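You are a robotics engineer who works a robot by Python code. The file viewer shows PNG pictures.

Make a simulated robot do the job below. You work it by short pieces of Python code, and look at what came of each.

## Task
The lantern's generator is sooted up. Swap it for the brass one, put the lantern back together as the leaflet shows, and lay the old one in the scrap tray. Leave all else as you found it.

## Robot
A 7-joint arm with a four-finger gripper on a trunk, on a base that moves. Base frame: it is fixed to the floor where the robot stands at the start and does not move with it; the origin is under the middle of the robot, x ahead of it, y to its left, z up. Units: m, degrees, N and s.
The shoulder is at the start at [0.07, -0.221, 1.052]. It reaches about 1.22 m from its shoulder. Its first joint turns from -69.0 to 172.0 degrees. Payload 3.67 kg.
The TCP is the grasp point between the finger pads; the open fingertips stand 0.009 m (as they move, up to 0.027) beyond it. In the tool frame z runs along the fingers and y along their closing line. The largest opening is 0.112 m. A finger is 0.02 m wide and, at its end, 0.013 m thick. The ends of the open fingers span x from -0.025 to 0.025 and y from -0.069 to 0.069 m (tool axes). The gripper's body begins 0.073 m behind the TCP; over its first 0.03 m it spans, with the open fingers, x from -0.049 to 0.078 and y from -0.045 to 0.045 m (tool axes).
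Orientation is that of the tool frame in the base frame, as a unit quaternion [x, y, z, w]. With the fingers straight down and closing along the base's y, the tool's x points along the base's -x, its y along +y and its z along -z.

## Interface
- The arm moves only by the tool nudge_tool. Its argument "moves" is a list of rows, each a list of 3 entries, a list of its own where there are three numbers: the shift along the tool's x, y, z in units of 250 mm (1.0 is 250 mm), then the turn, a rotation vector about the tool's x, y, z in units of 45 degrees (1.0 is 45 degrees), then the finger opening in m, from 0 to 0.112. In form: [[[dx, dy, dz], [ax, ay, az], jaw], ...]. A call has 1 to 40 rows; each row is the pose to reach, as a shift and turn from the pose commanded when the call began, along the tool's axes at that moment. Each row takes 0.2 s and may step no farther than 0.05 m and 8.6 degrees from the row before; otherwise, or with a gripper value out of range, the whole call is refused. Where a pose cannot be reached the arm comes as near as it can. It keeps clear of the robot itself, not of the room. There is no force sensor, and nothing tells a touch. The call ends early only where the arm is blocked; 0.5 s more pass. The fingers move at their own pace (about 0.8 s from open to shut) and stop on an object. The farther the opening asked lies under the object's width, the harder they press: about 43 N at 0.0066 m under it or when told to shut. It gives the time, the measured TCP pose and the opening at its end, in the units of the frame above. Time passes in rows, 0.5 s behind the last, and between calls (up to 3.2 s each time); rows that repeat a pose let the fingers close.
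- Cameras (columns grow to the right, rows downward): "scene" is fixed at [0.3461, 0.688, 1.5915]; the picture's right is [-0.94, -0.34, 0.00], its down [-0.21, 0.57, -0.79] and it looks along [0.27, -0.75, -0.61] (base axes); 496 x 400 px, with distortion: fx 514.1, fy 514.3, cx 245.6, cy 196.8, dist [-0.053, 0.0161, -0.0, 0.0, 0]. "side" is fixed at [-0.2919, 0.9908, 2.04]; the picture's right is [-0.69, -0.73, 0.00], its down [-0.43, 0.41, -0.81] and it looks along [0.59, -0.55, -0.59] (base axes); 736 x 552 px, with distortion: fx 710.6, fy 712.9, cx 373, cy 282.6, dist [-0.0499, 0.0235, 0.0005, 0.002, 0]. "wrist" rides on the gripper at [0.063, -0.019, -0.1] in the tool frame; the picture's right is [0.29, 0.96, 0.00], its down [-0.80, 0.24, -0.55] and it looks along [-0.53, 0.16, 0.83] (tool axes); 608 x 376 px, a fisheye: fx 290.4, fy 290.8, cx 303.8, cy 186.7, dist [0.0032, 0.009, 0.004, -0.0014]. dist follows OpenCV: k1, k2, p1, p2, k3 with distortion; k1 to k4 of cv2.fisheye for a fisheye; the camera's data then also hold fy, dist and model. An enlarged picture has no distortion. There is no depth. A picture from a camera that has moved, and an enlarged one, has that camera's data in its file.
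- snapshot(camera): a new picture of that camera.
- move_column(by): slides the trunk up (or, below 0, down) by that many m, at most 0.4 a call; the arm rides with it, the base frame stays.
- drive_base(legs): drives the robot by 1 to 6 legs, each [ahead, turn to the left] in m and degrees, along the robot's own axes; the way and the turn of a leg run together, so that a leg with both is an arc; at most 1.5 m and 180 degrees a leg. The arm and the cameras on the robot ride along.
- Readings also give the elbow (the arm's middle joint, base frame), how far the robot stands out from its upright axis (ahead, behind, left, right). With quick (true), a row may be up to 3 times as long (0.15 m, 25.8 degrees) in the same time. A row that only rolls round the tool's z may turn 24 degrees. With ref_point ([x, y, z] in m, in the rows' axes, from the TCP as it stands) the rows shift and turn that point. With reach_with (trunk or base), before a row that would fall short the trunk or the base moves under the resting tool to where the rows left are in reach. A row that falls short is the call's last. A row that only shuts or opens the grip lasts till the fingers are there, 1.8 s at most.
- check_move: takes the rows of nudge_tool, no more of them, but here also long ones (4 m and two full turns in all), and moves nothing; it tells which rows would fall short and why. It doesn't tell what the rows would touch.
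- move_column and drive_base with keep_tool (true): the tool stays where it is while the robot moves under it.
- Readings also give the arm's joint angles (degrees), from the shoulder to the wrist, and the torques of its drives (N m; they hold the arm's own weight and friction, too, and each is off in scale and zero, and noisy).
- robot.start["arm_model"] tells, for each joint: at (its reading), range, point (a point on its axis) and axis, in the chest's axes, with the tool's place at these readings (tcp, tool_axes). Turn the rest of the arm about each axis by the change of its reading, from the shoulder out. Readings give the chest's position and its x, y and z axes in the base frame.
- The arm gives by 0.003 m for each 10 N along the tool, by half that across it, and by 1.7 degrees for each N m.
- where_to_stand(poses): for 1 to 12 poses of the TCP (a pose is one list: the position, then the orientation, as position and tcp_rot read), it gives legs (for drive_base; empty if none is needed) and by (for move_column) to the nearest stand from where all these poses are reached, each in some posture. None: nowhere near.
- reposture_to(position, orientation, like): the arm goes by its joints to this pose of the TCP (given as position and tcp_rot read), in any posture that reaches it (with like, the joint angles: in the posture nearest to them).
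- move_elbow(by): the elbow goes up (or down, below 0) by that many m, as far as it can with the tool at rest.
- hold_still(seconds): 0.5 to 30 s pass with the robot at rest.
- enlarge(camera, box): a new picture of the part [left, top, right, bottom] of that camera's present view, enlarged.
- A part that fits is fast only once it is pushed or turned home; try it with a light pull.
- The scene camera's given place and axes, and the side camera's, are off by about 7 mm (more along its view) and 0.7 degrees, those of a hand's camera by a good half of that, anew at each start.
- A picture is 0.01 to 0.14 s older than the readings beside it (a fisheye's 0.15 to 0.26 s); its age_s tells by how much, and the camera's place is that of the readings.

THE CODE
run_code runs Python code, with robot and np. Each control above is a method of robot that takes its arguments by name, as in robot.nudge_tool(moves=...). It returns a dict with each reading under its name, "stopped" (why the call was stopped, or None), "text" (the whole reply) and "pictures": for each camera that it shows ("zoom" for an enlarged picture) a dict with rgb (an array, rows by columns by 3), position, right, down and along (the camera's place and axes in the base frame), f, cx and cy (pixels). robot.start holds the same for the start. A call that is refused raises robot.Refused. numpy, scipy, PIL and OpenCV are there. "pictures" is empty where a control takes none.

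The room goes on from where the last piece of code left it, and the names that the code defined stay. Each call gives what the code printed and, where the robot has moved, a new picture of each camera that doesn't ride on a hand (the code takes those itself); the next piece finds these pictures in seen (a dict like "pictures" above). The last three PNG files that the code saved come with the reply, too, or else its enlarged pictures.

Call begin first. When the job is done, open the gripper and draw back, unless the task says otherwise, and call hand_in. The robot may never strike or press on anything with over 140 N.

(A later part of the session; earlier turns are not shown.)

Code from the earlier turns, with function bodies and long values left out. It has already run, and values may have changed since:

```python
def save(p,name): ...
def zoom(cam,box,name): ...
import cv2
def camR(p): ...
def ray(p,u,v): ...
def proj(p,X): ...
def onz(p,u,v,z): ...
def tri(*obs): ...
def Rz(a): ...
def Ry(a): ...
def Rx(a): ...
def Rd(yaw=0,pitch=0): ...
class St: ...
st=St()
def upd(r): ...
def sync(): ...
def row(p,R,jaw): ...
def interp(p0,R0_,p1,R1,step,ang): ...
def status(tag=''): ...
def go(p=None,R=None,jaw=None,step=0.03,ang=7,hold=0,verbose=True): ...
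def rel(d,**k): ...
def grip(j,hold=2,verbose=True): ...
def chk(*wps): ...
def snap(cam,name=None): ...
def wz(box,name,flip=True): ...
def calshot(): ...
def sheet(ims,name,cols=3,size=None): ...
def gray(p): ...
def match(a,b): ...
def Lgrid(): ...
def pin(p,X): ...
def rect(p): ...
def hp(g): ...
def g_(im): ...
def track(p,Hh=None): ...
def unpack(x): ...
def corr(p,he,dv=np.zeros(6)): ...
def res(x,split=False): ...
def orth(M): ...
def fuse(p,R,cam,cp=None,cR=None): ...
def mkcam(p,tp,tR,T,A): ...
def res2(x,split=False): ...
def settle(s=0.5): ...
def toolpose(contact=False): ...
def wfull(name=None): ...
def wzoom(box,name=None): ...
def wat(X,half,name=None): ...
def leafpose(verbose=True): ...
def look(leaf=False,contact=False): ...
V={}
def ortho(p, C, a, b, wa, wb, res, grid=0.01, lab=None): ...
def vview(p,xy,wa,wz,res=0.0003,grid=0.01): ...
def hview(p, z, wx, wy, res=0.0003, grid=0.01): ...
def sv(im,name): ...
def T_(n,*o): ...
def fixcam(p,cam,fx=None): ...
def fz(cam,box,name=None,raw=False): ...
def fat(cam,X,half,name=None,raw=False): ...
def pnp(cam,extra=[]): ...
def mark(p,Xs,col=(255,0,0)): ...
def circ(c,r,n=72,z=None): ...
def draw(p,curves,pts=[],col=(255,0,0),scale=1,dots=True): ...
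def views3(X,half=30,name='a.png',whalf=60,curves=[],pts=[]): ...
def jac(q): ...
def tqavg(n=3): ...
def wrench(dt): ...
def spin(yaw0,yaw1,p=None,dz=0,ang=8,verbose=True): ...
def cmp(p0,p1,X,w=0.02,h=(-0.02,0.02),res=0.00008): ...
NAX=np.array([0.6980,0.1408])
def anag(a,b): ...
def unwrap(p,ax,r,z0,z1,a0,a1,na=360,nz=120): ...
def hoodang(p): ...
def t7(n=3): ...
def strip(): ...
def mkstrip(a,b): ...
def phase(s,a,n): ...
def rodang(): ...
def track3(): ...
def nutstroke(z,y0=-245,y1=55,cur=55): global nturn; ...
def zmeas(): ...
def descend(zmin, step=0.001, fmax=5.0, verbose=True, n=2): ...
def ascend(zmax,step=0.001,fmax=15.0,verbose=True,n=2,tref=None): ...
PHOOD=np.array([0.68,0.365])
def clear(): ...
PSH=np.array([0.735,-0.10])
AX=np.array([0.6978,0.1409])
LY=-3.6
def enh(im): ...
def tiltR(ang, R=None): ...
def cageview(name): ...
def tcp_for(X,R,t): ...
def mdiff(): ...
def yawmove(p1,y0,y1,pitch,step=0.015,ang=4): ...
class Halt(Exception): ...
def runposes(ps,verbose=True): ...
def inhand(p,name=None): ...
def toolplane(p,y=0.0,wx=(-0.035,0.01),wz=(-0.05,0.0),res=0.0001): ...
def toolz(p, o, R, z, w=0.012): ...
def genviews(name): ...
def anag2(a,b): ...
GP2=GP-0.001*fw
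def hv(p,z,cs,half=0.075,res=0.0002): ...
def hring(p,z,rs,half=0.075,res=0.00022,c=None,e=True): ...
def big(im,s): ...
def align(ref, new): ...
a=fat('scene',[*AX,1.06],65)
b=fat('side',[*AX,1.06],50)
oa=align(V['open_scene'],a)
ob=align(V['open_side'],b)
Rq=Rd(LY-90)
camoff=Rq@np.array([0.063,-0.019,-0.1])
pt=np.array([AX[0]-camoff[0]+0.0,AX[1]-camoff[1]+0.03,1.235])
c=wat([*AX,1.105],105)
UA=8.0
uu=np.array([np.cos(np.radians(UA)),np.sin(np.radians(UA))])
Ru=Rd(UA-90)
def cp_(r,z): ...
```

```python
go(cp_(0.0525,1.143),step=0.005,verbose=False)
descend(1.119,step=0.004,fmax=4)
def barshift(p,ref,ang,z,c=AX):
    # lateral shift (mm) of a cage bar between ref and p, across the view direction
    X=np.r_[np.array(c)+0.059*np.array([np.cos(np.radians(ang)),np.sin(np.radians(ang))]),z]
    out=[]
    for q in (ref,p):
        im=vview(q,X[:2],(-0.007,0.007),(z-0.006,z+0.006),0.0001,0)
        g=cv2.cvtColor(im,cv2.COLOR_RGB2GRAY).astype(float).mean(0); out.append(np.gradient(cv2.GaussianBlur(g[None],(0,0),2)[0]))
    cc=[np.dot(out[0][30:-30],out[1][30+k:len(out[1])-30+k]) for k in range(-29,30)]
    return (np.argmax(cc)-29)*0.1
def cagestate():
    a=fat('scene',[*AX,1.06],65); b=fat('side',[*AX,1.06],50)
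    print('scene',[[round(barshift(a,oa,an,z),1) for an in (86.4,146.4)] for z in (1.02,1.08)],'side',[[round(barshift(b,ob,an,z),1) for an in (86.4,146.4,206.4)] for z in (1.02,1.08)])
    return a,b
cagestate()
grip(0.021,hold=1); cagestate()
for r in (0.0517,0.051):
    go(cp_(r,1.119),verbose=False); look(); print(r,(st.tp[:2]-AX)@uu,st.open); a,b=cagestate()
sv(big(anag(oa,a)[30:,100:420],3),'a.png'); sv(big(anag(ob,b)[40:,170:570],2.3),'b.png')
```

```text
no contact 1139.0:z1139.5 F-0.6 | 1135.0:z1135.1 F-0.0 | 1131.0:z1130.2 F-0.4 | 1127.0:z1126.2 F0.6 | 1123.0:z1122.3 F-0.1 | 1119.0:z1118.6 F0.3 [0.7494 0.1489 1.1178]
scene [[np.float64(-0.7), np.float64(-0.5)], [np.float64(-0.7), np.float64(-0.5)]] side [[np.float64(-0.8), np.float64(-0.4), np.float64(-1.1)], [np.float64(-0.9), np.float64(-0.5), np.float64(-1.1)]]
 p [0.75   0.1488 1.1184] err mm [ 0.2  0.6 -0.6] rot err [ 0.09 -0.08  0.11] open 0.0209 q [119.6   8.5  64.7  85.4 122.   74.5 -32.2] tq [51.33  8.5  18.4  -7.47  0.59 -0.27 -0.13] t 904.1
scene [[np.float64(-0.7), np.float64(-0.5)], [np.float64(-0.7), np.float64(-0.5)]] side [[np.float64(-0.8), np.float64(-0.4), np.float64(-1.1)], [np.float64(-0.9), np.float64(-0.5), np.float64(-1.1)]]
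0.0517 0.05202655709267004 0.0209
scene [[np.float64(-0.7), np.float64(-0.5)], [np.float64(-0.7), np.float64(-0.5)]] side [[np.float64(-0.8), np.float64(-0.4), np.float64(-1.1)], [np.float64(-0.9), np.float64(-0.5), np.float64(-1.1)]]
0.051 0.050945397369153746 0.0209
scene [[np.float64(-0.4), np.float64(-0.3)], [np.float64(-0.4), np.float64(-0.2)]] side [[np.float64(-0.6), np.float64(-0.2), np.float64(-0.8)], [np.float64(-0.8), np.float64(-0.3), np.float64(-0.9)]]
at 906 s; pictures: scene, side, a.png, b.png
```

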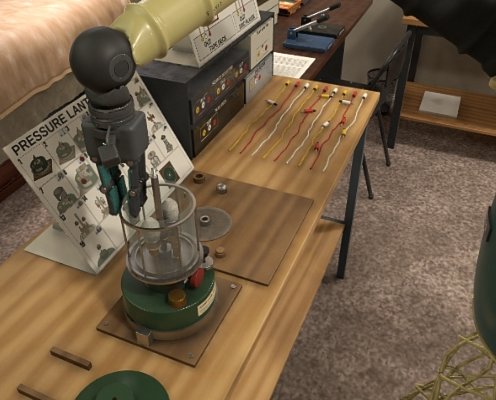

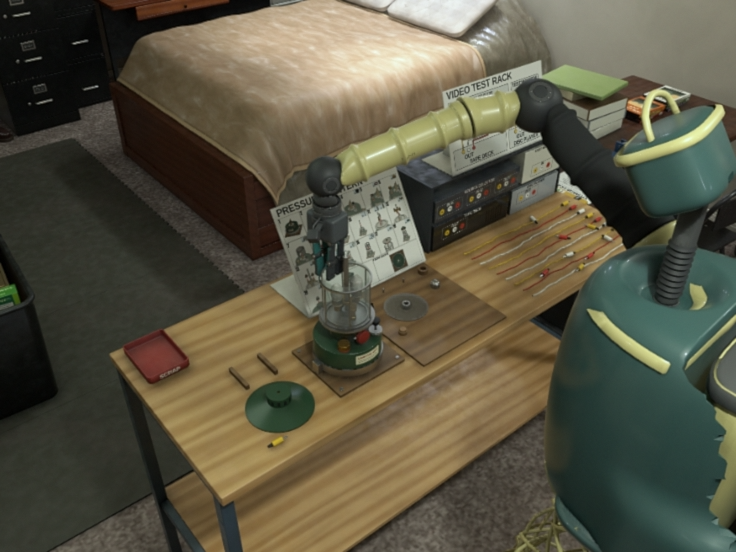

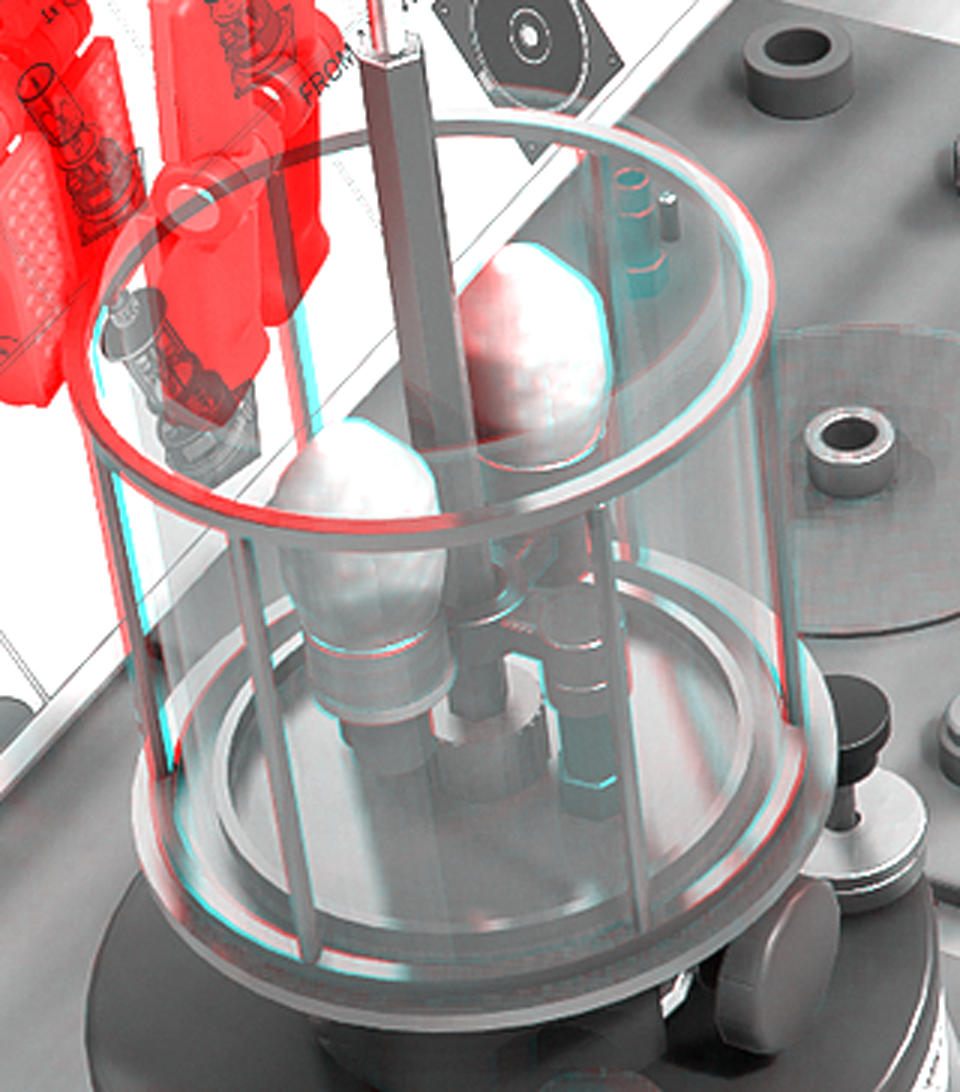

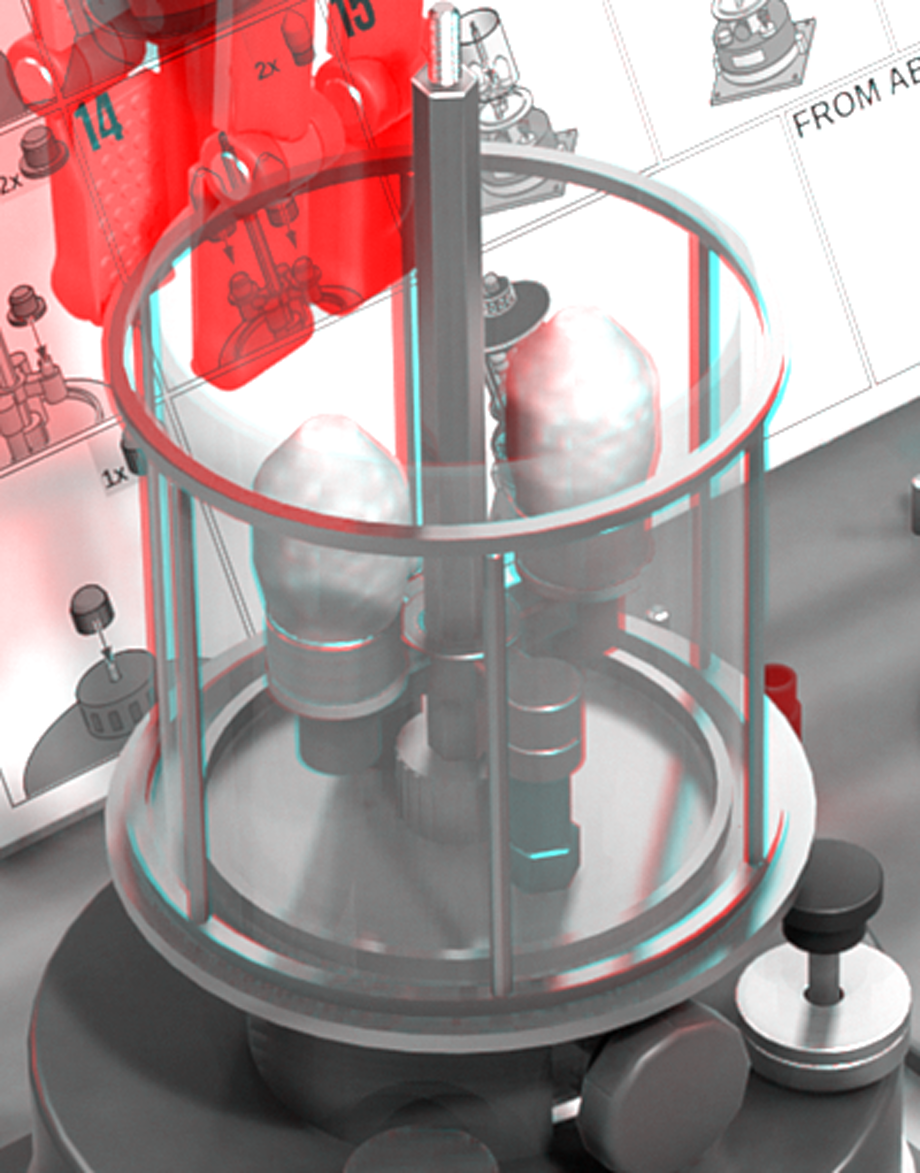

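```python
r=0.051
for i in range(6):
    r-=0.0004
    go(cp_(r,1.119),verbose=False); look(); print(round(r,4),(st.tp[:2]-AX)@uu,st.open); a,b=cagestate()
    s=barshift(a,oa,146.4,1.02)
    if s>=0.85: break
go(cp_(r+0.002,1.119),verbose=False)
go(cp_(r+0.002,1.15),step=0.008,verbose=False)
go(cp_(r+0.002,1.235),step=0.02,verbose=False)
go(pt,Rq,jaw=0.08,step=0.02)
a,b=cagestate()
w=look(); c=wat([*AX,1.105],105); V['cage_top2']=c
sv(hring(c,1.105,[0.057,0.061],half=0.07,res=0.00015),'c.png')
sv(big(anag(oa,a)[30:,100:420],3),'a.png'); sv(big(anag(ob,b)[40:,170:570],2.3),'b.png')
```

```text
0.0506 0.05085761404891268 0.0209
scene [[np.float64(-0.4), np.float64(-0.3)], [np.float64(-0.4), np.float64(-0.2)]] side [[np.float64(-0.6), np.float64(-0.2), np.float64(-0.8)], [np.float64(-0.8), np.float64(-0.3), np.float64(-0.9)]]
0.0502 0.05033264588088163 0.0209
scene [[np.float64(-0.3), np.float64(-0.1)], [np.float64(-0.3), np.float64(-0.1)]] side [[np.float64(-0.4), np.float64(0.0), np.float64(-0.6)], [np.float64(-0.6), np.float64(-0.1), np.float64(-0.6)]]
0.0498 0.050893434302290444 0.0209
scene [[np.float64(0.0), np.float64(0.1)], [np.float64(0.0), np.float64(0.1)]] side [[np.float64(-0.2), np.float64(0.1), np.float64(-0.4)], [np.float64(-0.4), np.float64(0.0), np.float64(-0.4)]]
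0.0494 0.050816754806660966 0.0209
scene [[np.float64(0.0), np.float64(0.1)], [np.float64(0.0), np.float64(0.1)]] side [[np.float64(-0.2), np.float64(0.1), np.float64(-0.4)], [np.float64(-0.4), np.float64(0.0), np.float64(-0.4)]]
0.049 0.0494941062687288 0.0209
scene [[np.float64(0.8), np.float64(0.9)], [np.float64(0.7), np.float64(0.9)]] side [[np.float64(0.4), np.float64(0.7), np.float64(0.3)], [np.float64(0.3), np.float64(0.7), np.float64(0.3)]]
 p [0.7135 0.1076 1.2348] err mm [ 0.7  0.8 -0.2] rot err [ 0.    0.   -0.21] open 0.0795 q [128.6  13.5  66.4  89.2 128.2  80.2 -21.9] tq [47.28  6.63 18.71 -8.7   0.69 -0.23 -0.2 ] t 914.5
scene [[np.float64(0.8), np.float64(0.9)], [np.float64(0.7), np.float64(0.9)]] side [[np.float64(0.4), np.float64(0.7), np.float64(0.3)], [np.float64(0.3), np.float64(0.7), np.float64(0.2)]]
at 915 s; pictures: scene, side, c.png, a.png, b.png
```

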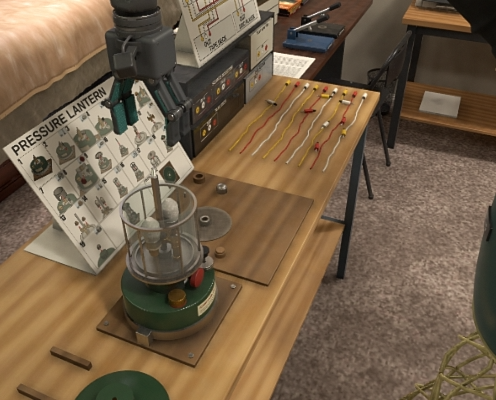

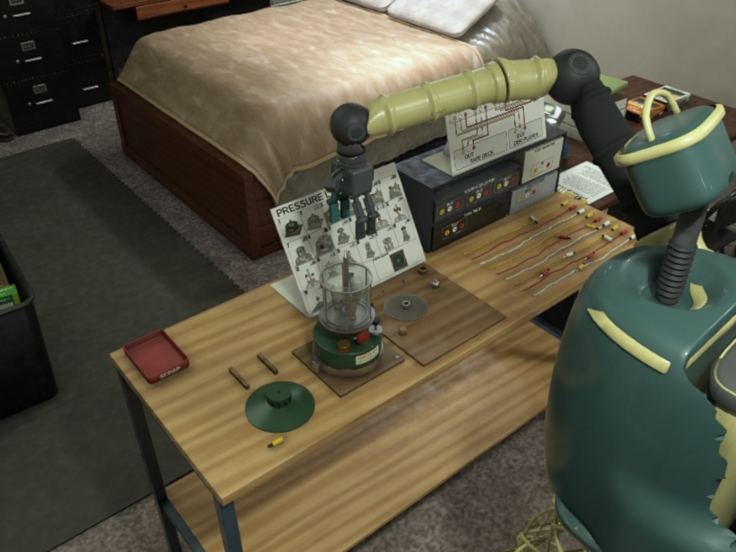

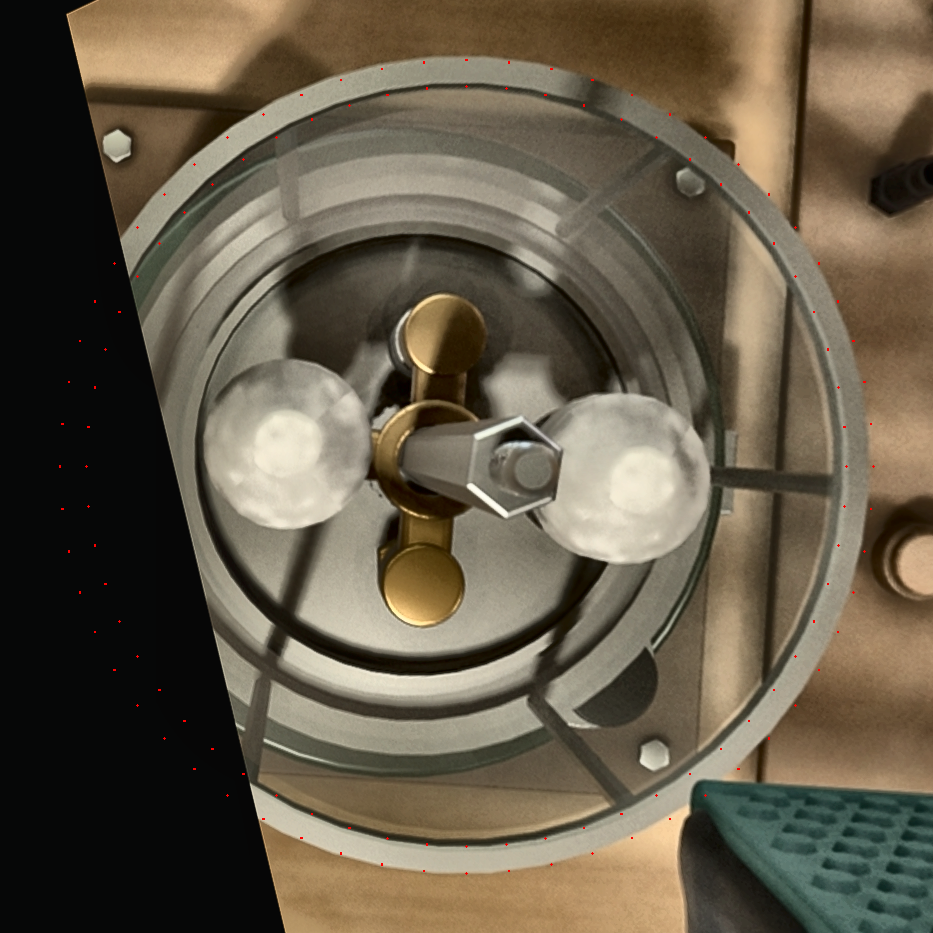

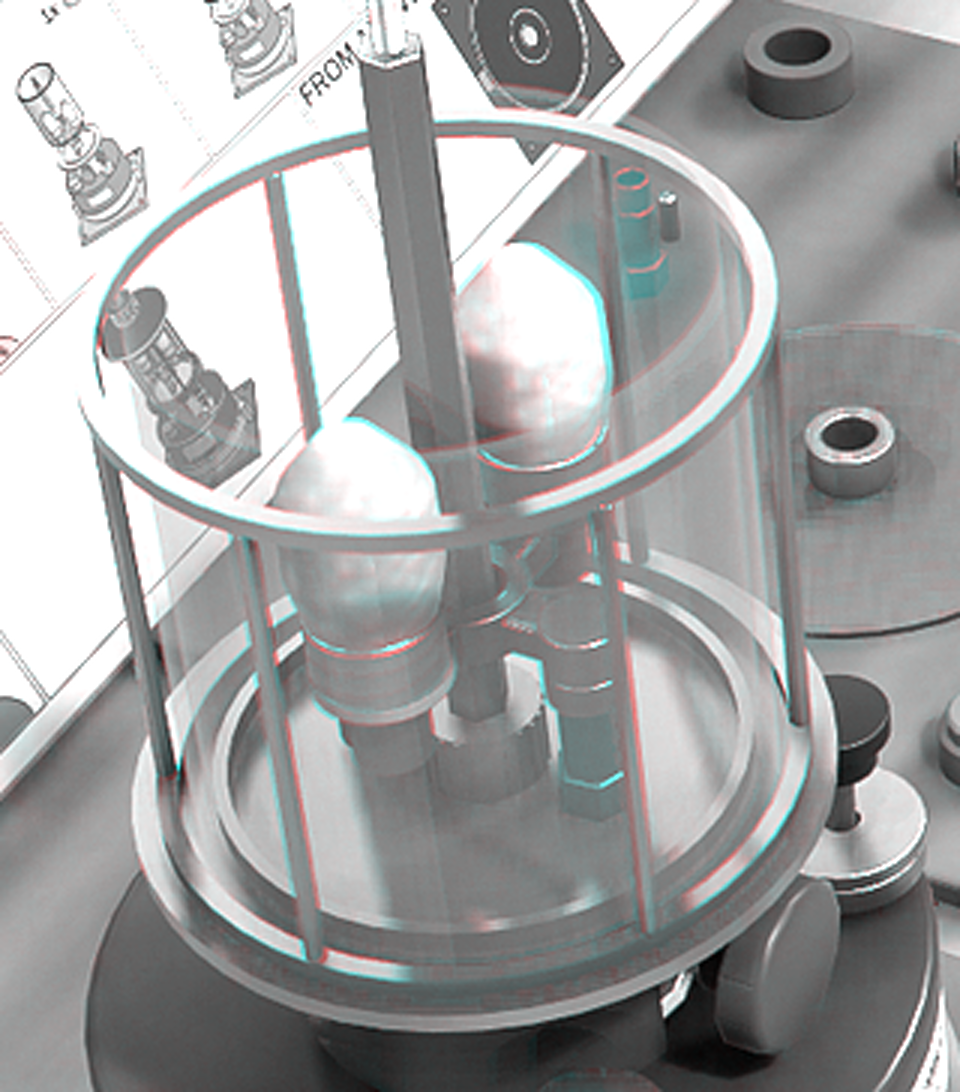

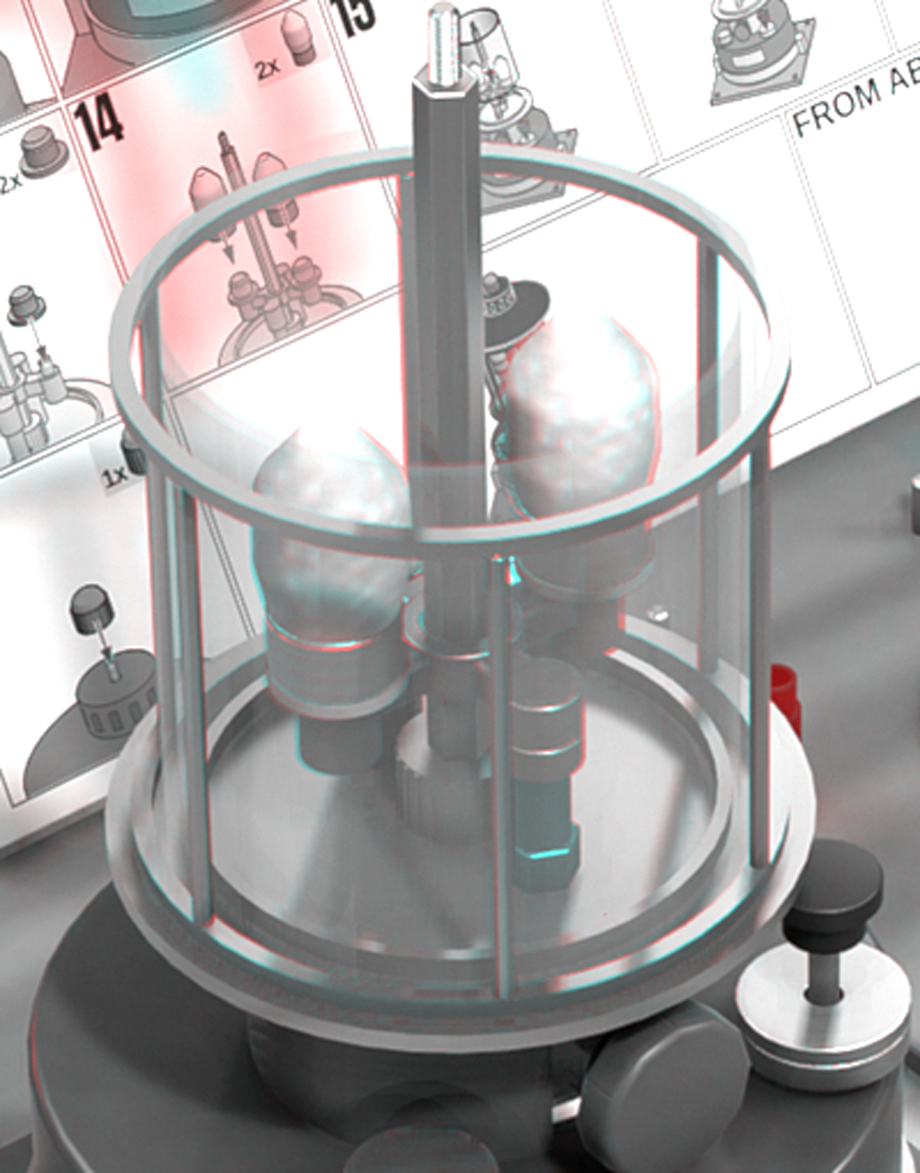

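```python
V['cage_done']=(a,b)
Rs=Rd(-55)
chk(([*PSH,1.245],Rs),([*PSH,0.9005],Rs))
go([pt[0],pt[1],1.25],verbose=False)
go([*PSH,1.25],Rs,jaw=0.044,step=0.03)
go([*PSH,0.96],step=0.03); clear()
w=look(); c=wat([*PSH,0.875],75)
sheet([hring(c,0.870,[0.06],half=0.07,res=0.0002,c=PSH,e=False),hring(c,0.882,[0.007,0.011],half=0.02,res=0.00006,c=PSH,e=False)],'a.png',2)
sheet([V['shield_grip']['rgb'],V['shield_top']['rgb'],V['shpark']['rgb']],'b.png',3)
```

```text
every row is in reach
 p [ 0.7364 -0.0991  1.2487] err mm [ 1.4  0.9 -1.3] rot err [ 0.1  -0.05 -0.03] open 0.0436 q [127.   33.4  68.6  95.6 120.2  88.  -69.1] tq [46.45 -1.21 19.96 -6.29  0.64 -0.22 -0.1 ] t 917.6
 p [ 0.734  -0.0996  0.9583] err mm [-1.   0.4 -1.7] rot err [ 0.2  -0.11 -0.18] open 0.0436 q [111.5  33.3  58.5 103.7 104.   67.7 -62.3] tq [49.46  0.65 20.4  -2.78  0.54 -0.4  -0.15] t 920.1
elbow [ 0.4979 -0.4816  1.3541] forearm axis to lantern 0.192
at 921 s; pictures: scene, side, a.png, b.png
```

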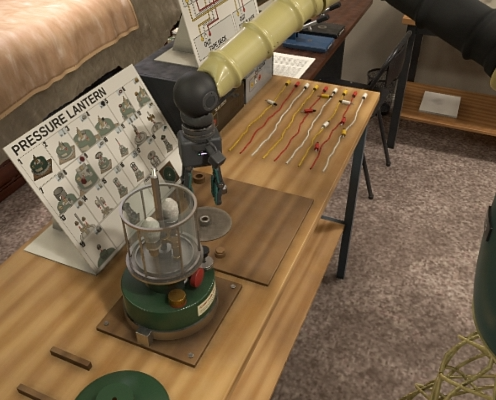

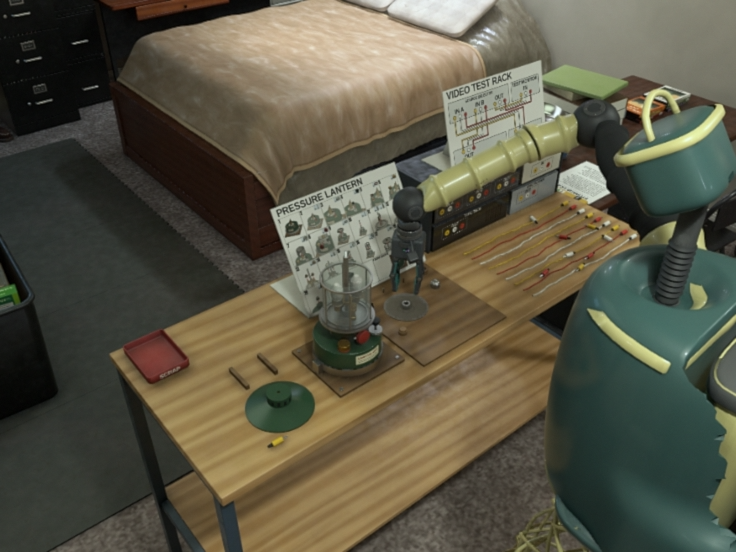

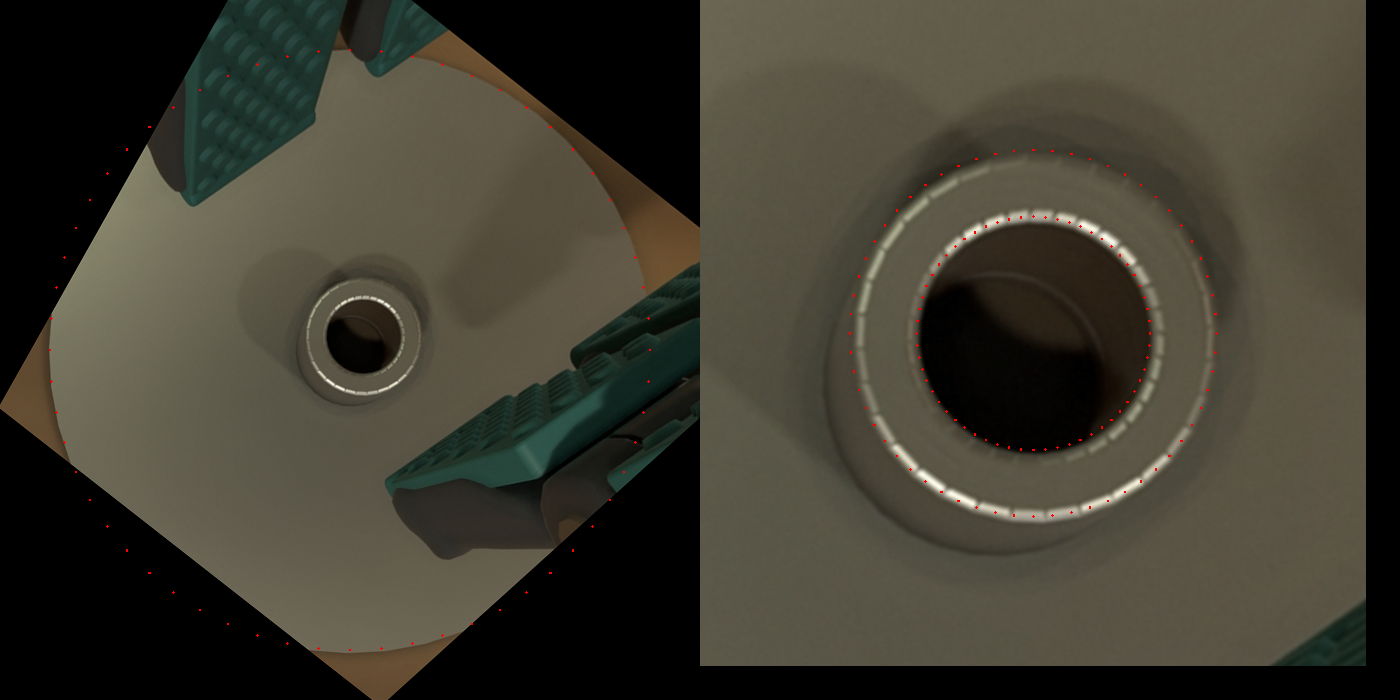

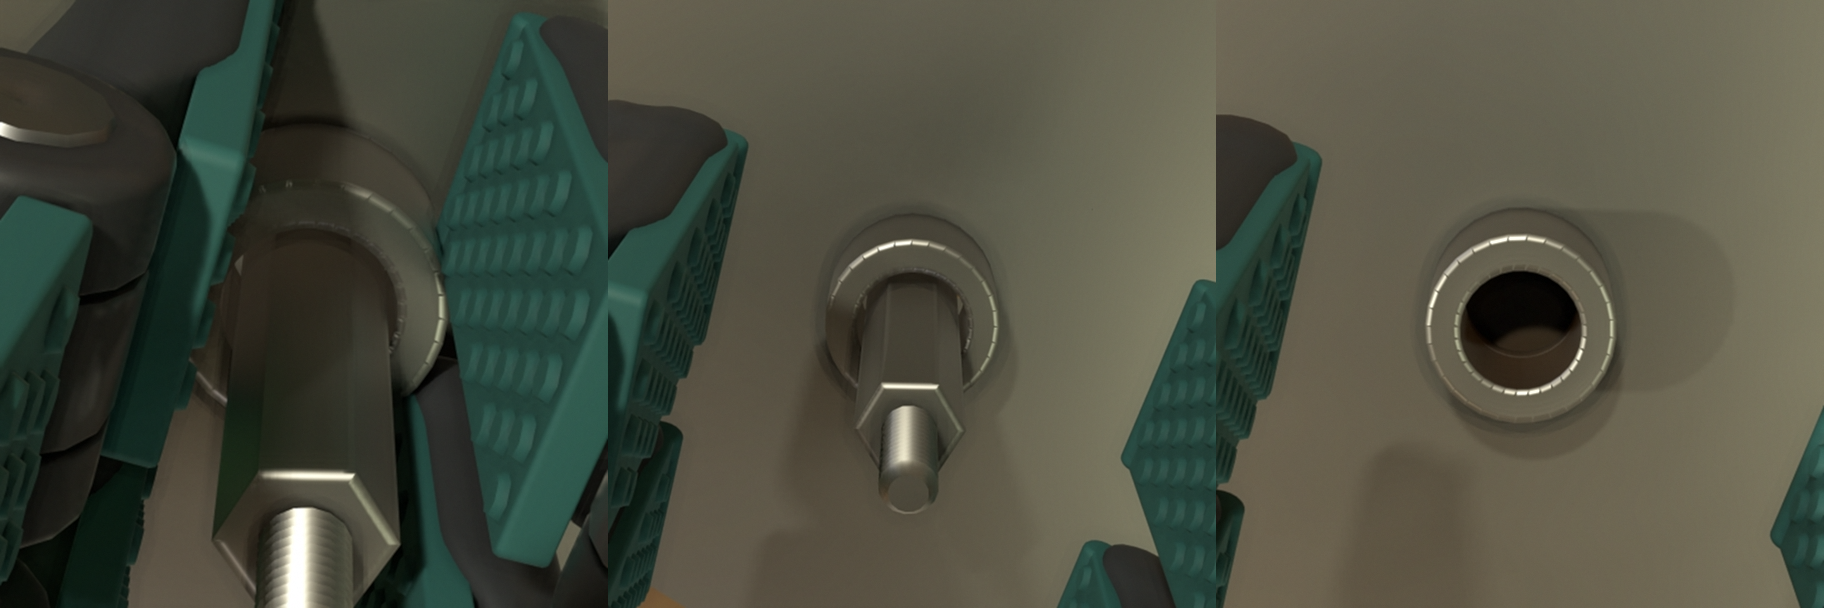

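```python
go([PSH[0]-0.0001,PSH[1]-0.0001,0.915],step=0.012,verbose=False)
go([PSH[0]-0.0001,PSH[1]-0.0001,0.9015],step=0.004)
look(); print(st.tp)
grip(0.028,hold=1,verbose=False); grip(0.012,hold=2)
c0=wat([*PSH,0.885],70)
go([PSH[0],PSH[1],0.93],step=0.006)
w=look(); c1=wat([*PSH,0.914],70); V['sh_hold']=c1; print(st.tp)
a=fat('scene',[*PSH,0.91],45); b=fat('side',[*PSH,0.91],40)
sheet([c0['rgb'],c1['rgb']],'a.png',2); sheet([big(a['rgb'],550/394),b['rgb']],'b.png',2)
```

```text
p [ 0.7356 -0.0995  0.9019] err mm [0.7 0.6 0.4] rot err [ 0.2  -0.11 -0.18] open 0.0436 q [107.8  32.3  56.5 102.9 100.7  64.  -61.2] tq [49.83  0.57 20.34 -1.27  0.67 -0.29 -0.12] t 923.0
[ 0.7355 -0.1001  0.9012]
 p [ 0.7358 -0.0995  0.902 ] err mm [0.9 0.6 0.5] rot err [ 0.36 -0.06 -0.18] open 0.018 q [107.8  32.3  56.5 102.8 100.7  64.  -61.3] tq [49.44  0.12 19.92 -1.54  0.47 -0.36 -0.14] t 925.3
 p [ 0.7344 -0.1003  0.9295] err mm [-0.6 -0.3 -0.5] rot err [ 0.15  0.05 -0.03] open 0.018 q [109.8  32.9  57.4 103.4 102.4  65.7 -61.9] tq [48.54 -0.25 20.41 -2.43  0.68 -0.24 -0.15] t 926.6
[ 0.7348 -0.1     0.9304]
at 927 s; pictures: scene, side, a.png, b.png
```

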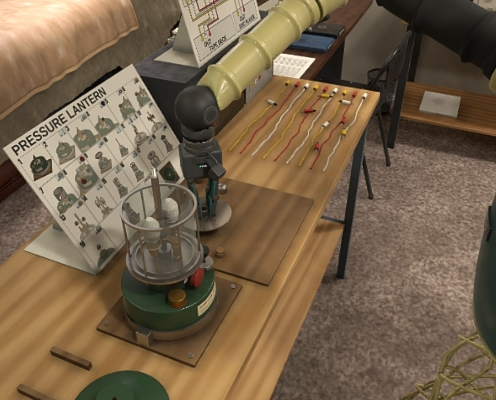

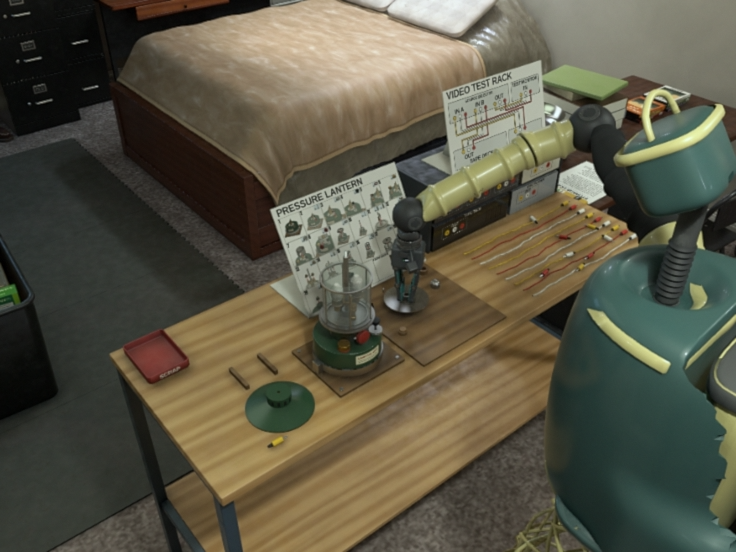

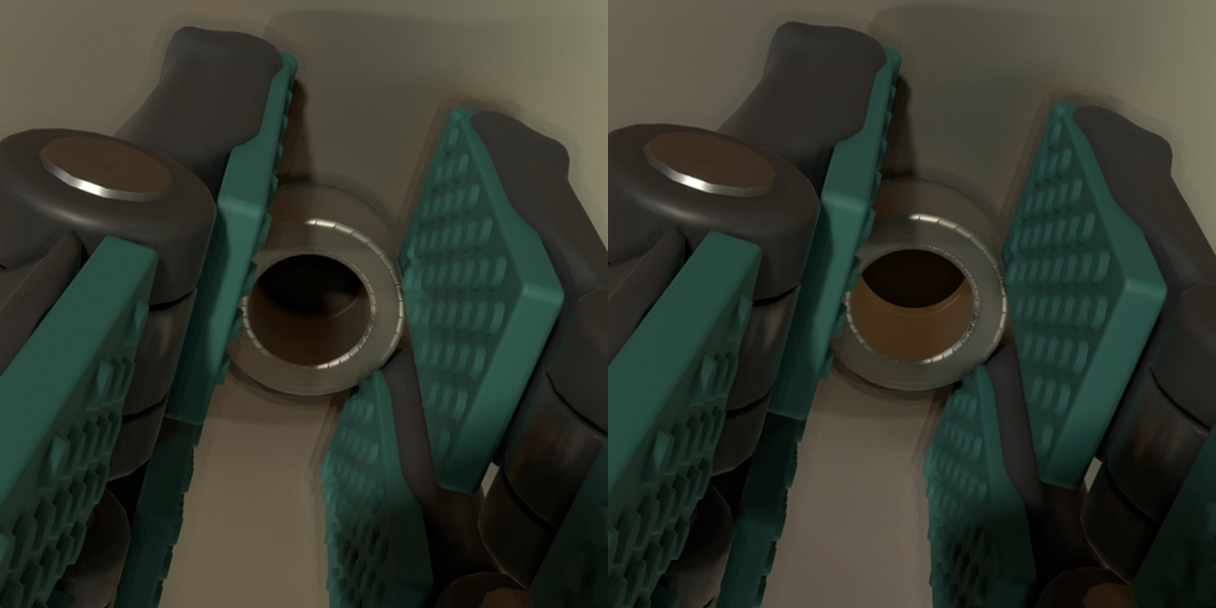

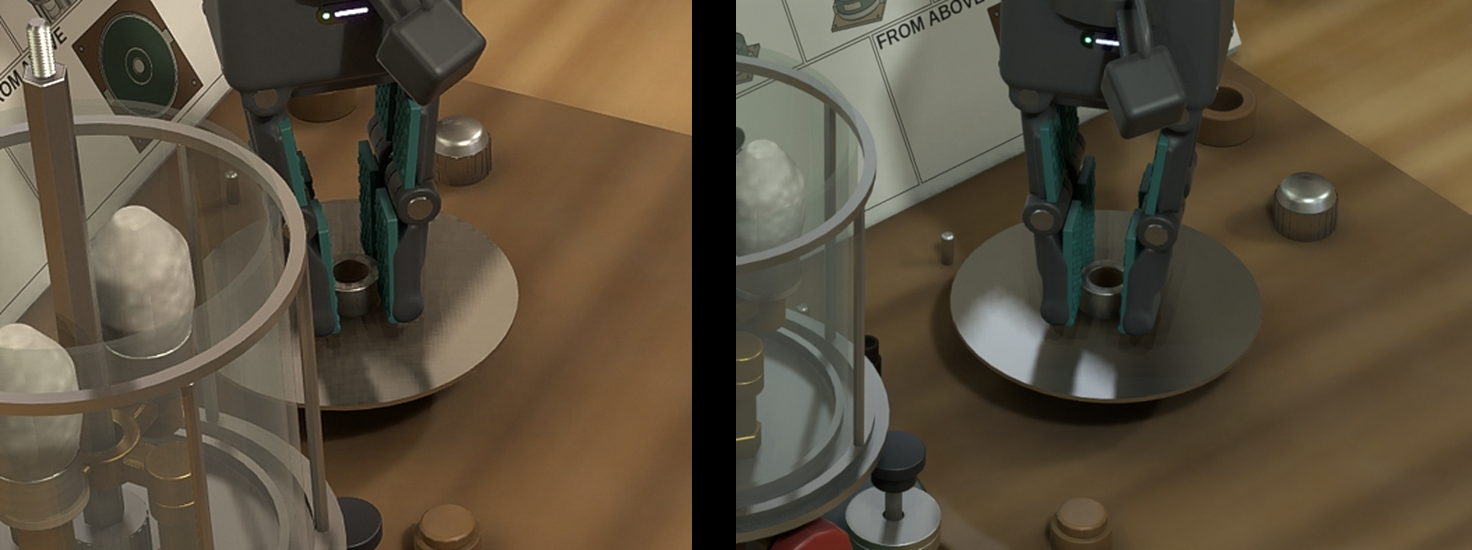

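```python
go([*PSH,1.245],step=0.025,verbose=False)
go([*NAX,1.245],step=0.02,verbose=False)
go([*NAX,1.215],step=0.008)
w=look(); print(st.tp, st.open)
descend(1.199,step=0.004,fmax=4)
w=look(); print(st.tp)
c=wat([*NAX,1.178],45); 
zt=st.tp[2]-0.0195
sheet([c['rgb'],hring(c,zt,[0.007,0.011],half=0.018,res=0.00006,c=st.tp[:2],e=False),hring(c,1.1757,[0.003],half=0.018,res=0.00006,c=st.tp[:2],e=False)],'a.png',3)
a=fat('scene',[*NAX,1.17],45); b=fat('side',[*NAX,1.17],40)
sheet([big(a['rgb'],550/394),b['rgb']],'b.png',2)
```

```text
p [0.6977 0.1413 1.2145] err mm [-0.3  0.5 -0.5] rot err [ 0.15  0.05 -0.03] open 0.018 q [124.1  12.1  71.9  89.7 123.8  81.7 -55.3] tq [48.19  8.38 19.33 -7.47  0.77 -0.22 -0.22] t 934.4
[0.6982 0.1409 1.2148] 0.018
no contact 1211.0:z1211.6 F0.3 | 1207.0:z1207.5 F-0.7 | 1203.0:z1203.2 F-0.3 | 1199.0:z1198.6 F0.2 [0.698  0.1413 1.1988]
[0.698  0.1411 1.1989]
at 940 s; pictures: scene, side, a.png, b.png
```

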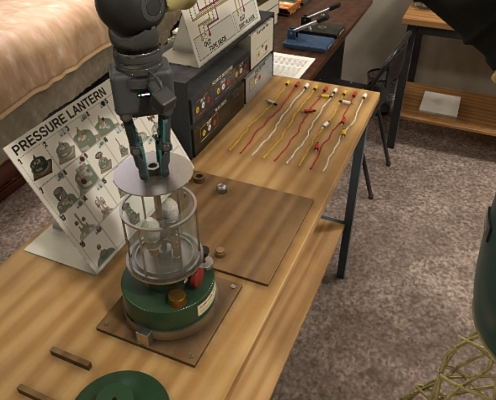

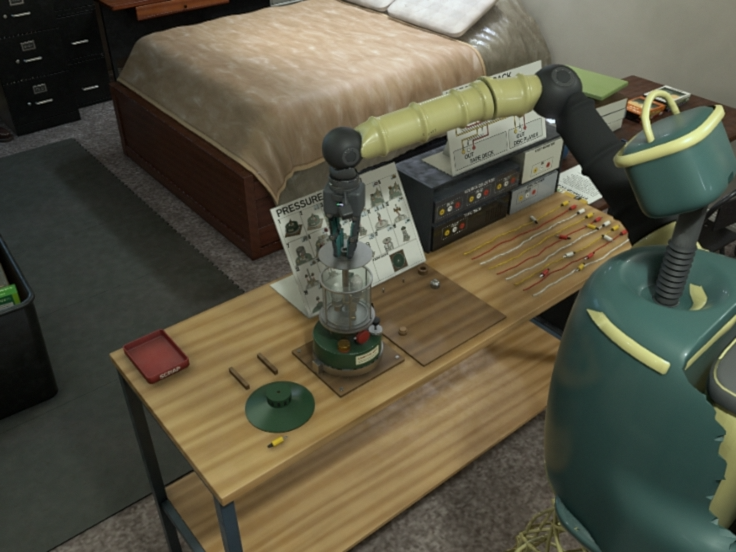

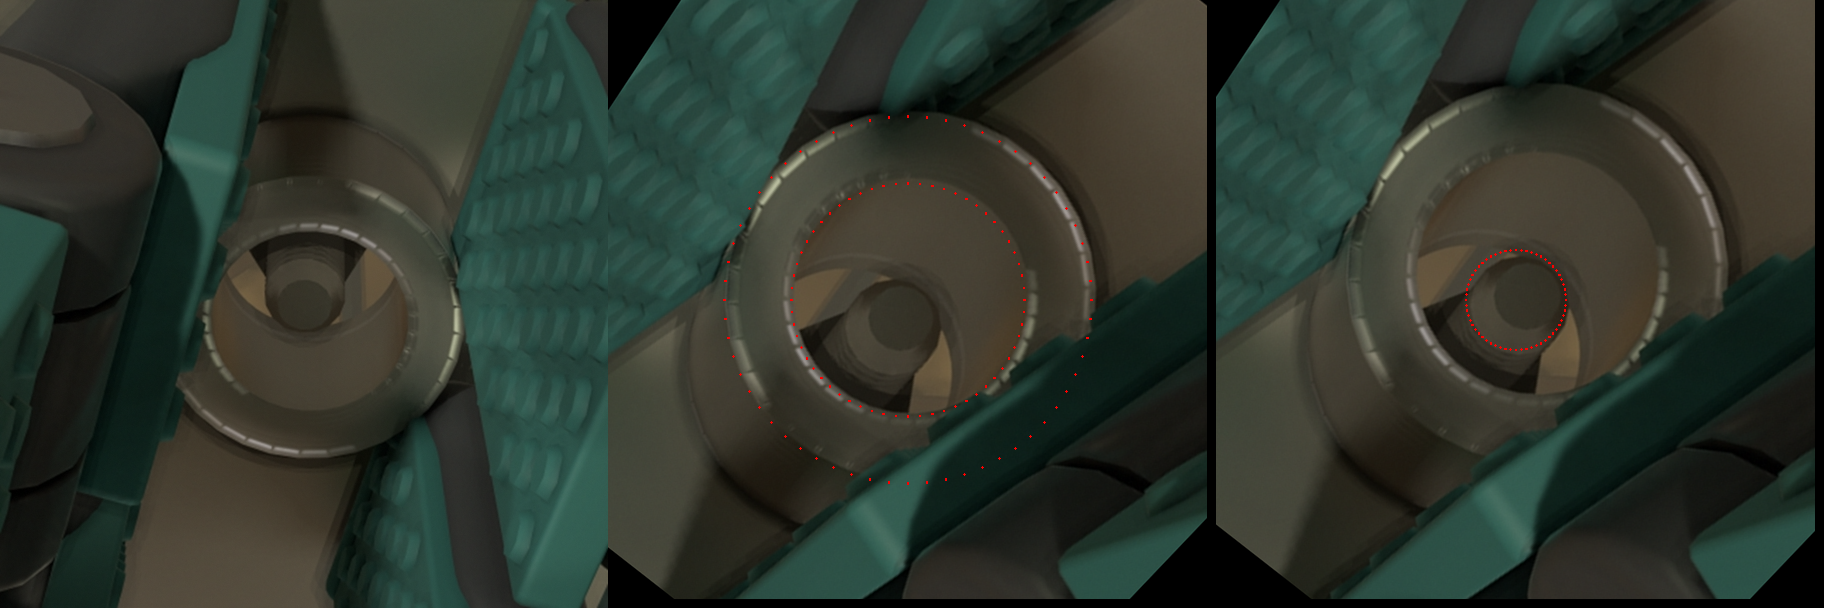

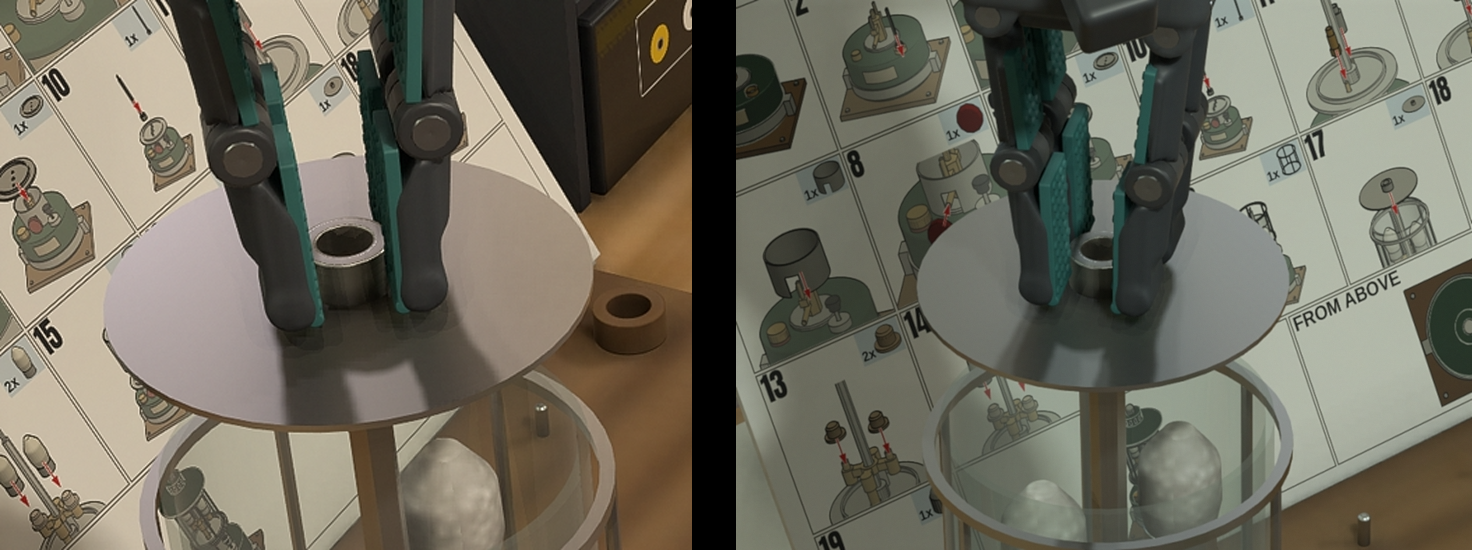

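```python
go([NAX[0]-0.0001,NAX[1]-0.0004,1.199],verbose=False)
h=descend(1.190,step=0.001,fmax=4)
if not h: h=descend(1.153,step=0.004,fmax=5)
if not h: h=descend(1.1455,step=0.001,fmax=4)
c=wat([*NAX,1.135],60)
a=fat('scene',[*NAX,1.12],45); b=fat('side',[*NAX,1.12],40)
sheet([big(a['rgb'],550/394),b['rgb']],'b.png',2); sv(c['rgb'],'a.png')
```

```text
no contact 1198.0:z1197.6 F-0.4 | 1197.0:z1197.2 F0.5 | 1196.0:z1195.6 F-0.1 | 1195.0:z1196.2 F-0.1 | 1194.0:z1193.9 F0.3 | 1193.0:z1192.4 F-0.1 | 1192.0:z1191.7 F0.0 | 1191.0:z1191.2 F0.1 | 1190.0:z1189.9 F-0.1 [0.6983 0.1409 1.1903]
no contact 1186.0:z1186.3 F-0.5 | 1182.0:z1181.8 F-0.7 | 1178.0:z1177.7 F0.1 | 1174.0:z1173.3 F-0.0 | 1170.0:z1169.4 F-0.6 | 1166.0:z1165.8 F-0.7 | 1162.0:z1160.4 F-0.7 | 1158.0:z1158.2 F-0.7 | 1154.0:z1153.8 F-1.3 | 1153.0:z1152.2 F-0.2 [0.6985 0.1409 1.1522]
contact 1152.0:z1152.1 F0.4 | 1151.0:z1151.6 F0.4 | 1150.0:z1150.5 F0.3 | 1149.0:z1148.4 F-0.3 | 1148.0:z1148.2 F1.2 | 1147.0:z1148.2 F3.8 | 1146.0:z1148.2 F5.1 [0.6976 0.14   1.148 ]
at 970 s; pictures: scene, side, b.png, a.png
```

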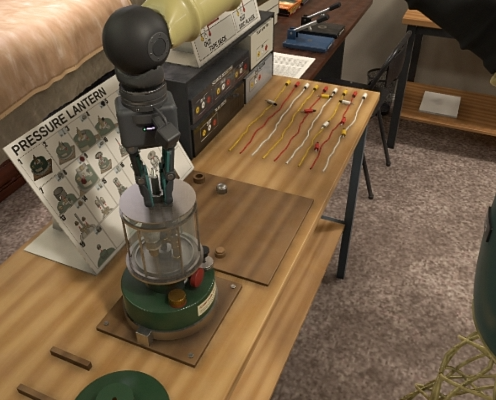

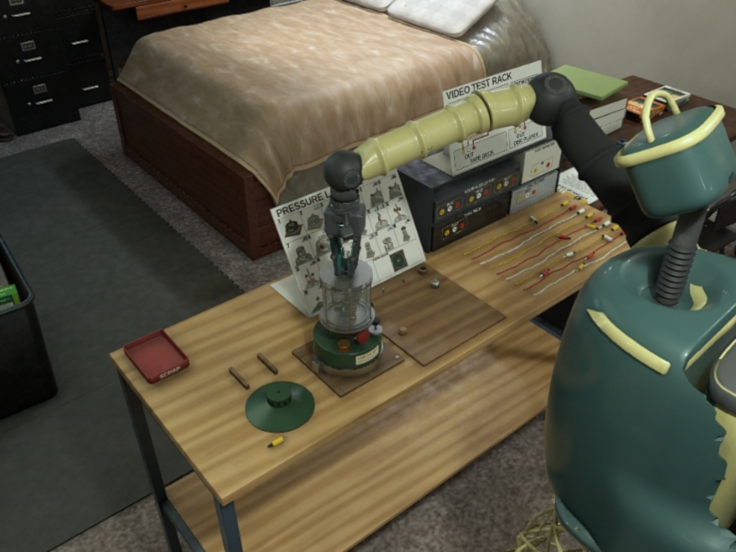

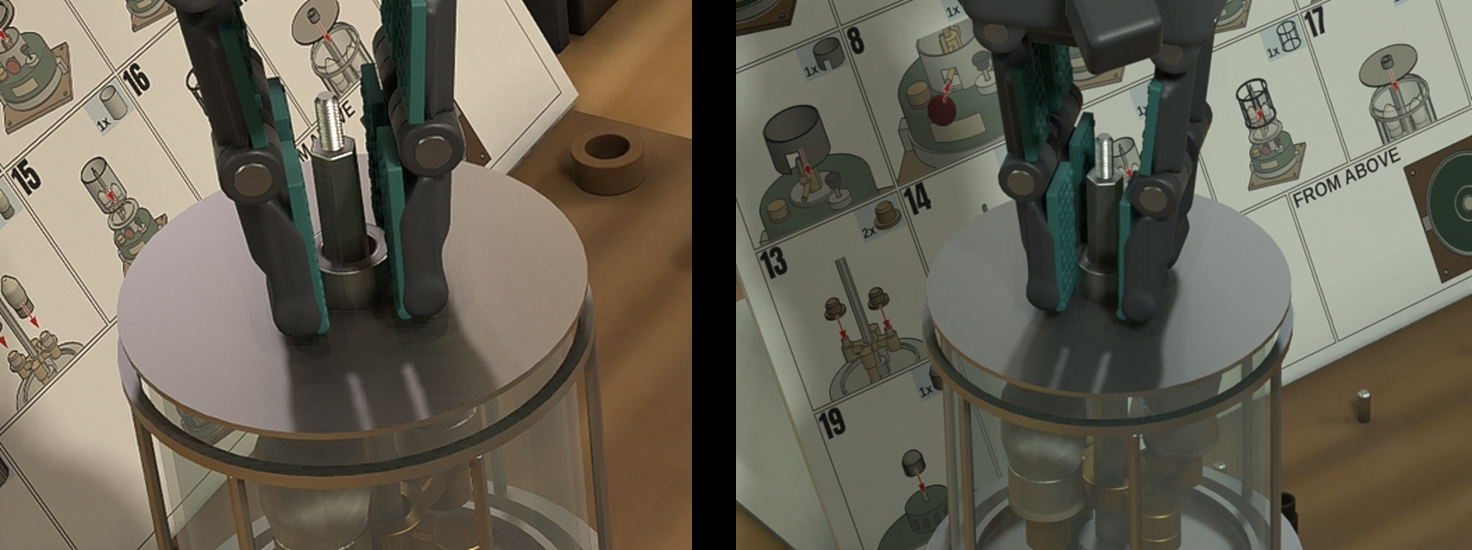

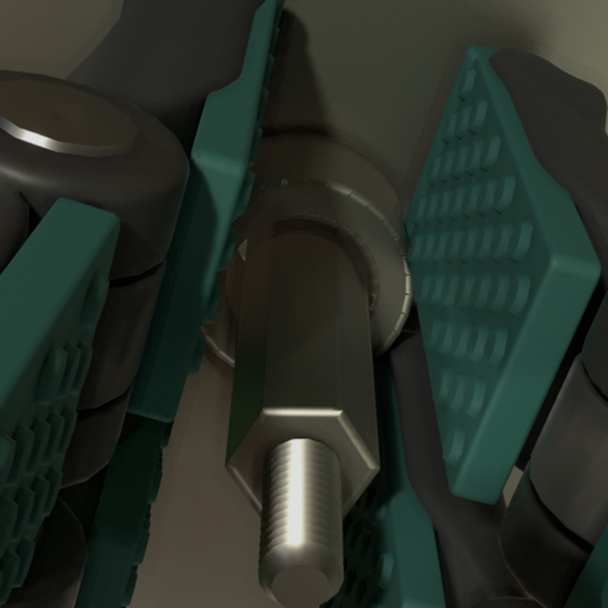

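```python
go([st.cp[0],st.cp[1],1.148],verbose=False)
grip(0.026,hold=1,verbose=False); grip(0.044,hold=1,verbose=False)
go([*NAX,1.18],step=0.008,verbose=False)
go([*NAX,1.22],step=0.02)
w=look(); c=wat([*NAX,1.12],110); V['sh_done']=c
sheet([hring(c,1.117,[0.06],half=0.07,res=0.0002,c=NAX,e=False),hring(c,1.129,[0.007,0.011],half=0.02,res=0.00006,c=NAX,e=False)],'a.png',2)
go([*NAX,1.27],step=0.025,verbose=False)
Rh=Rd(-45)
chk(([*PHOOD,1.27],Rh),([*PHOOD,0.915],Rh))
go([*PHOOD,1.27],Rh,jaw=0.078,step=0.03); clear()
go([*PHOOD,1.12],step=0.03); clear()
```

```text
p [0.6983 0.1422 1.2203] err mm [0.3 1.4 0.3] rot err [ 0.2  -0.11 -0.03] open 0.044 q [123.9  12.3  72.5  89.5 123.6  82.3 -55.2] tq [47.52  8.66 18.9  -7.75  0.61 -0.13 -0.25] t 974.4
every row is in reach
 p [0.6796 0.365  1.2702] err mm [-0.4  0.   0.2] rot err [ 0.06 -0.15  0.08] open 0.0782 q [123.  -12.   77.9  62.6 127.1  89.4 -64.2] tq [46.6  16.7  16.47 -8.    0.58 -0.39 -0.12] t 978.2
elbow [ 0.4924 -0.08    1.4736] forearm axis to lantern 0.323
 p [0.68   0.3675 1.1204] err mm [0.  2.5 0.4] rot err [-0.04 -0.11  0.08] open 0.0782 q [116.  -11.5  72.3  71.  122.1  78.6 -60. ] tq [48.53 14.82 17.95 -6.71  0.59 -0.28 -0.16] t 979.7
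elbow [ 0.5256 -0.0853  1.4142] forearm axis to lantern 0.213
at 980 s; pictures: scene, side, a.png
```

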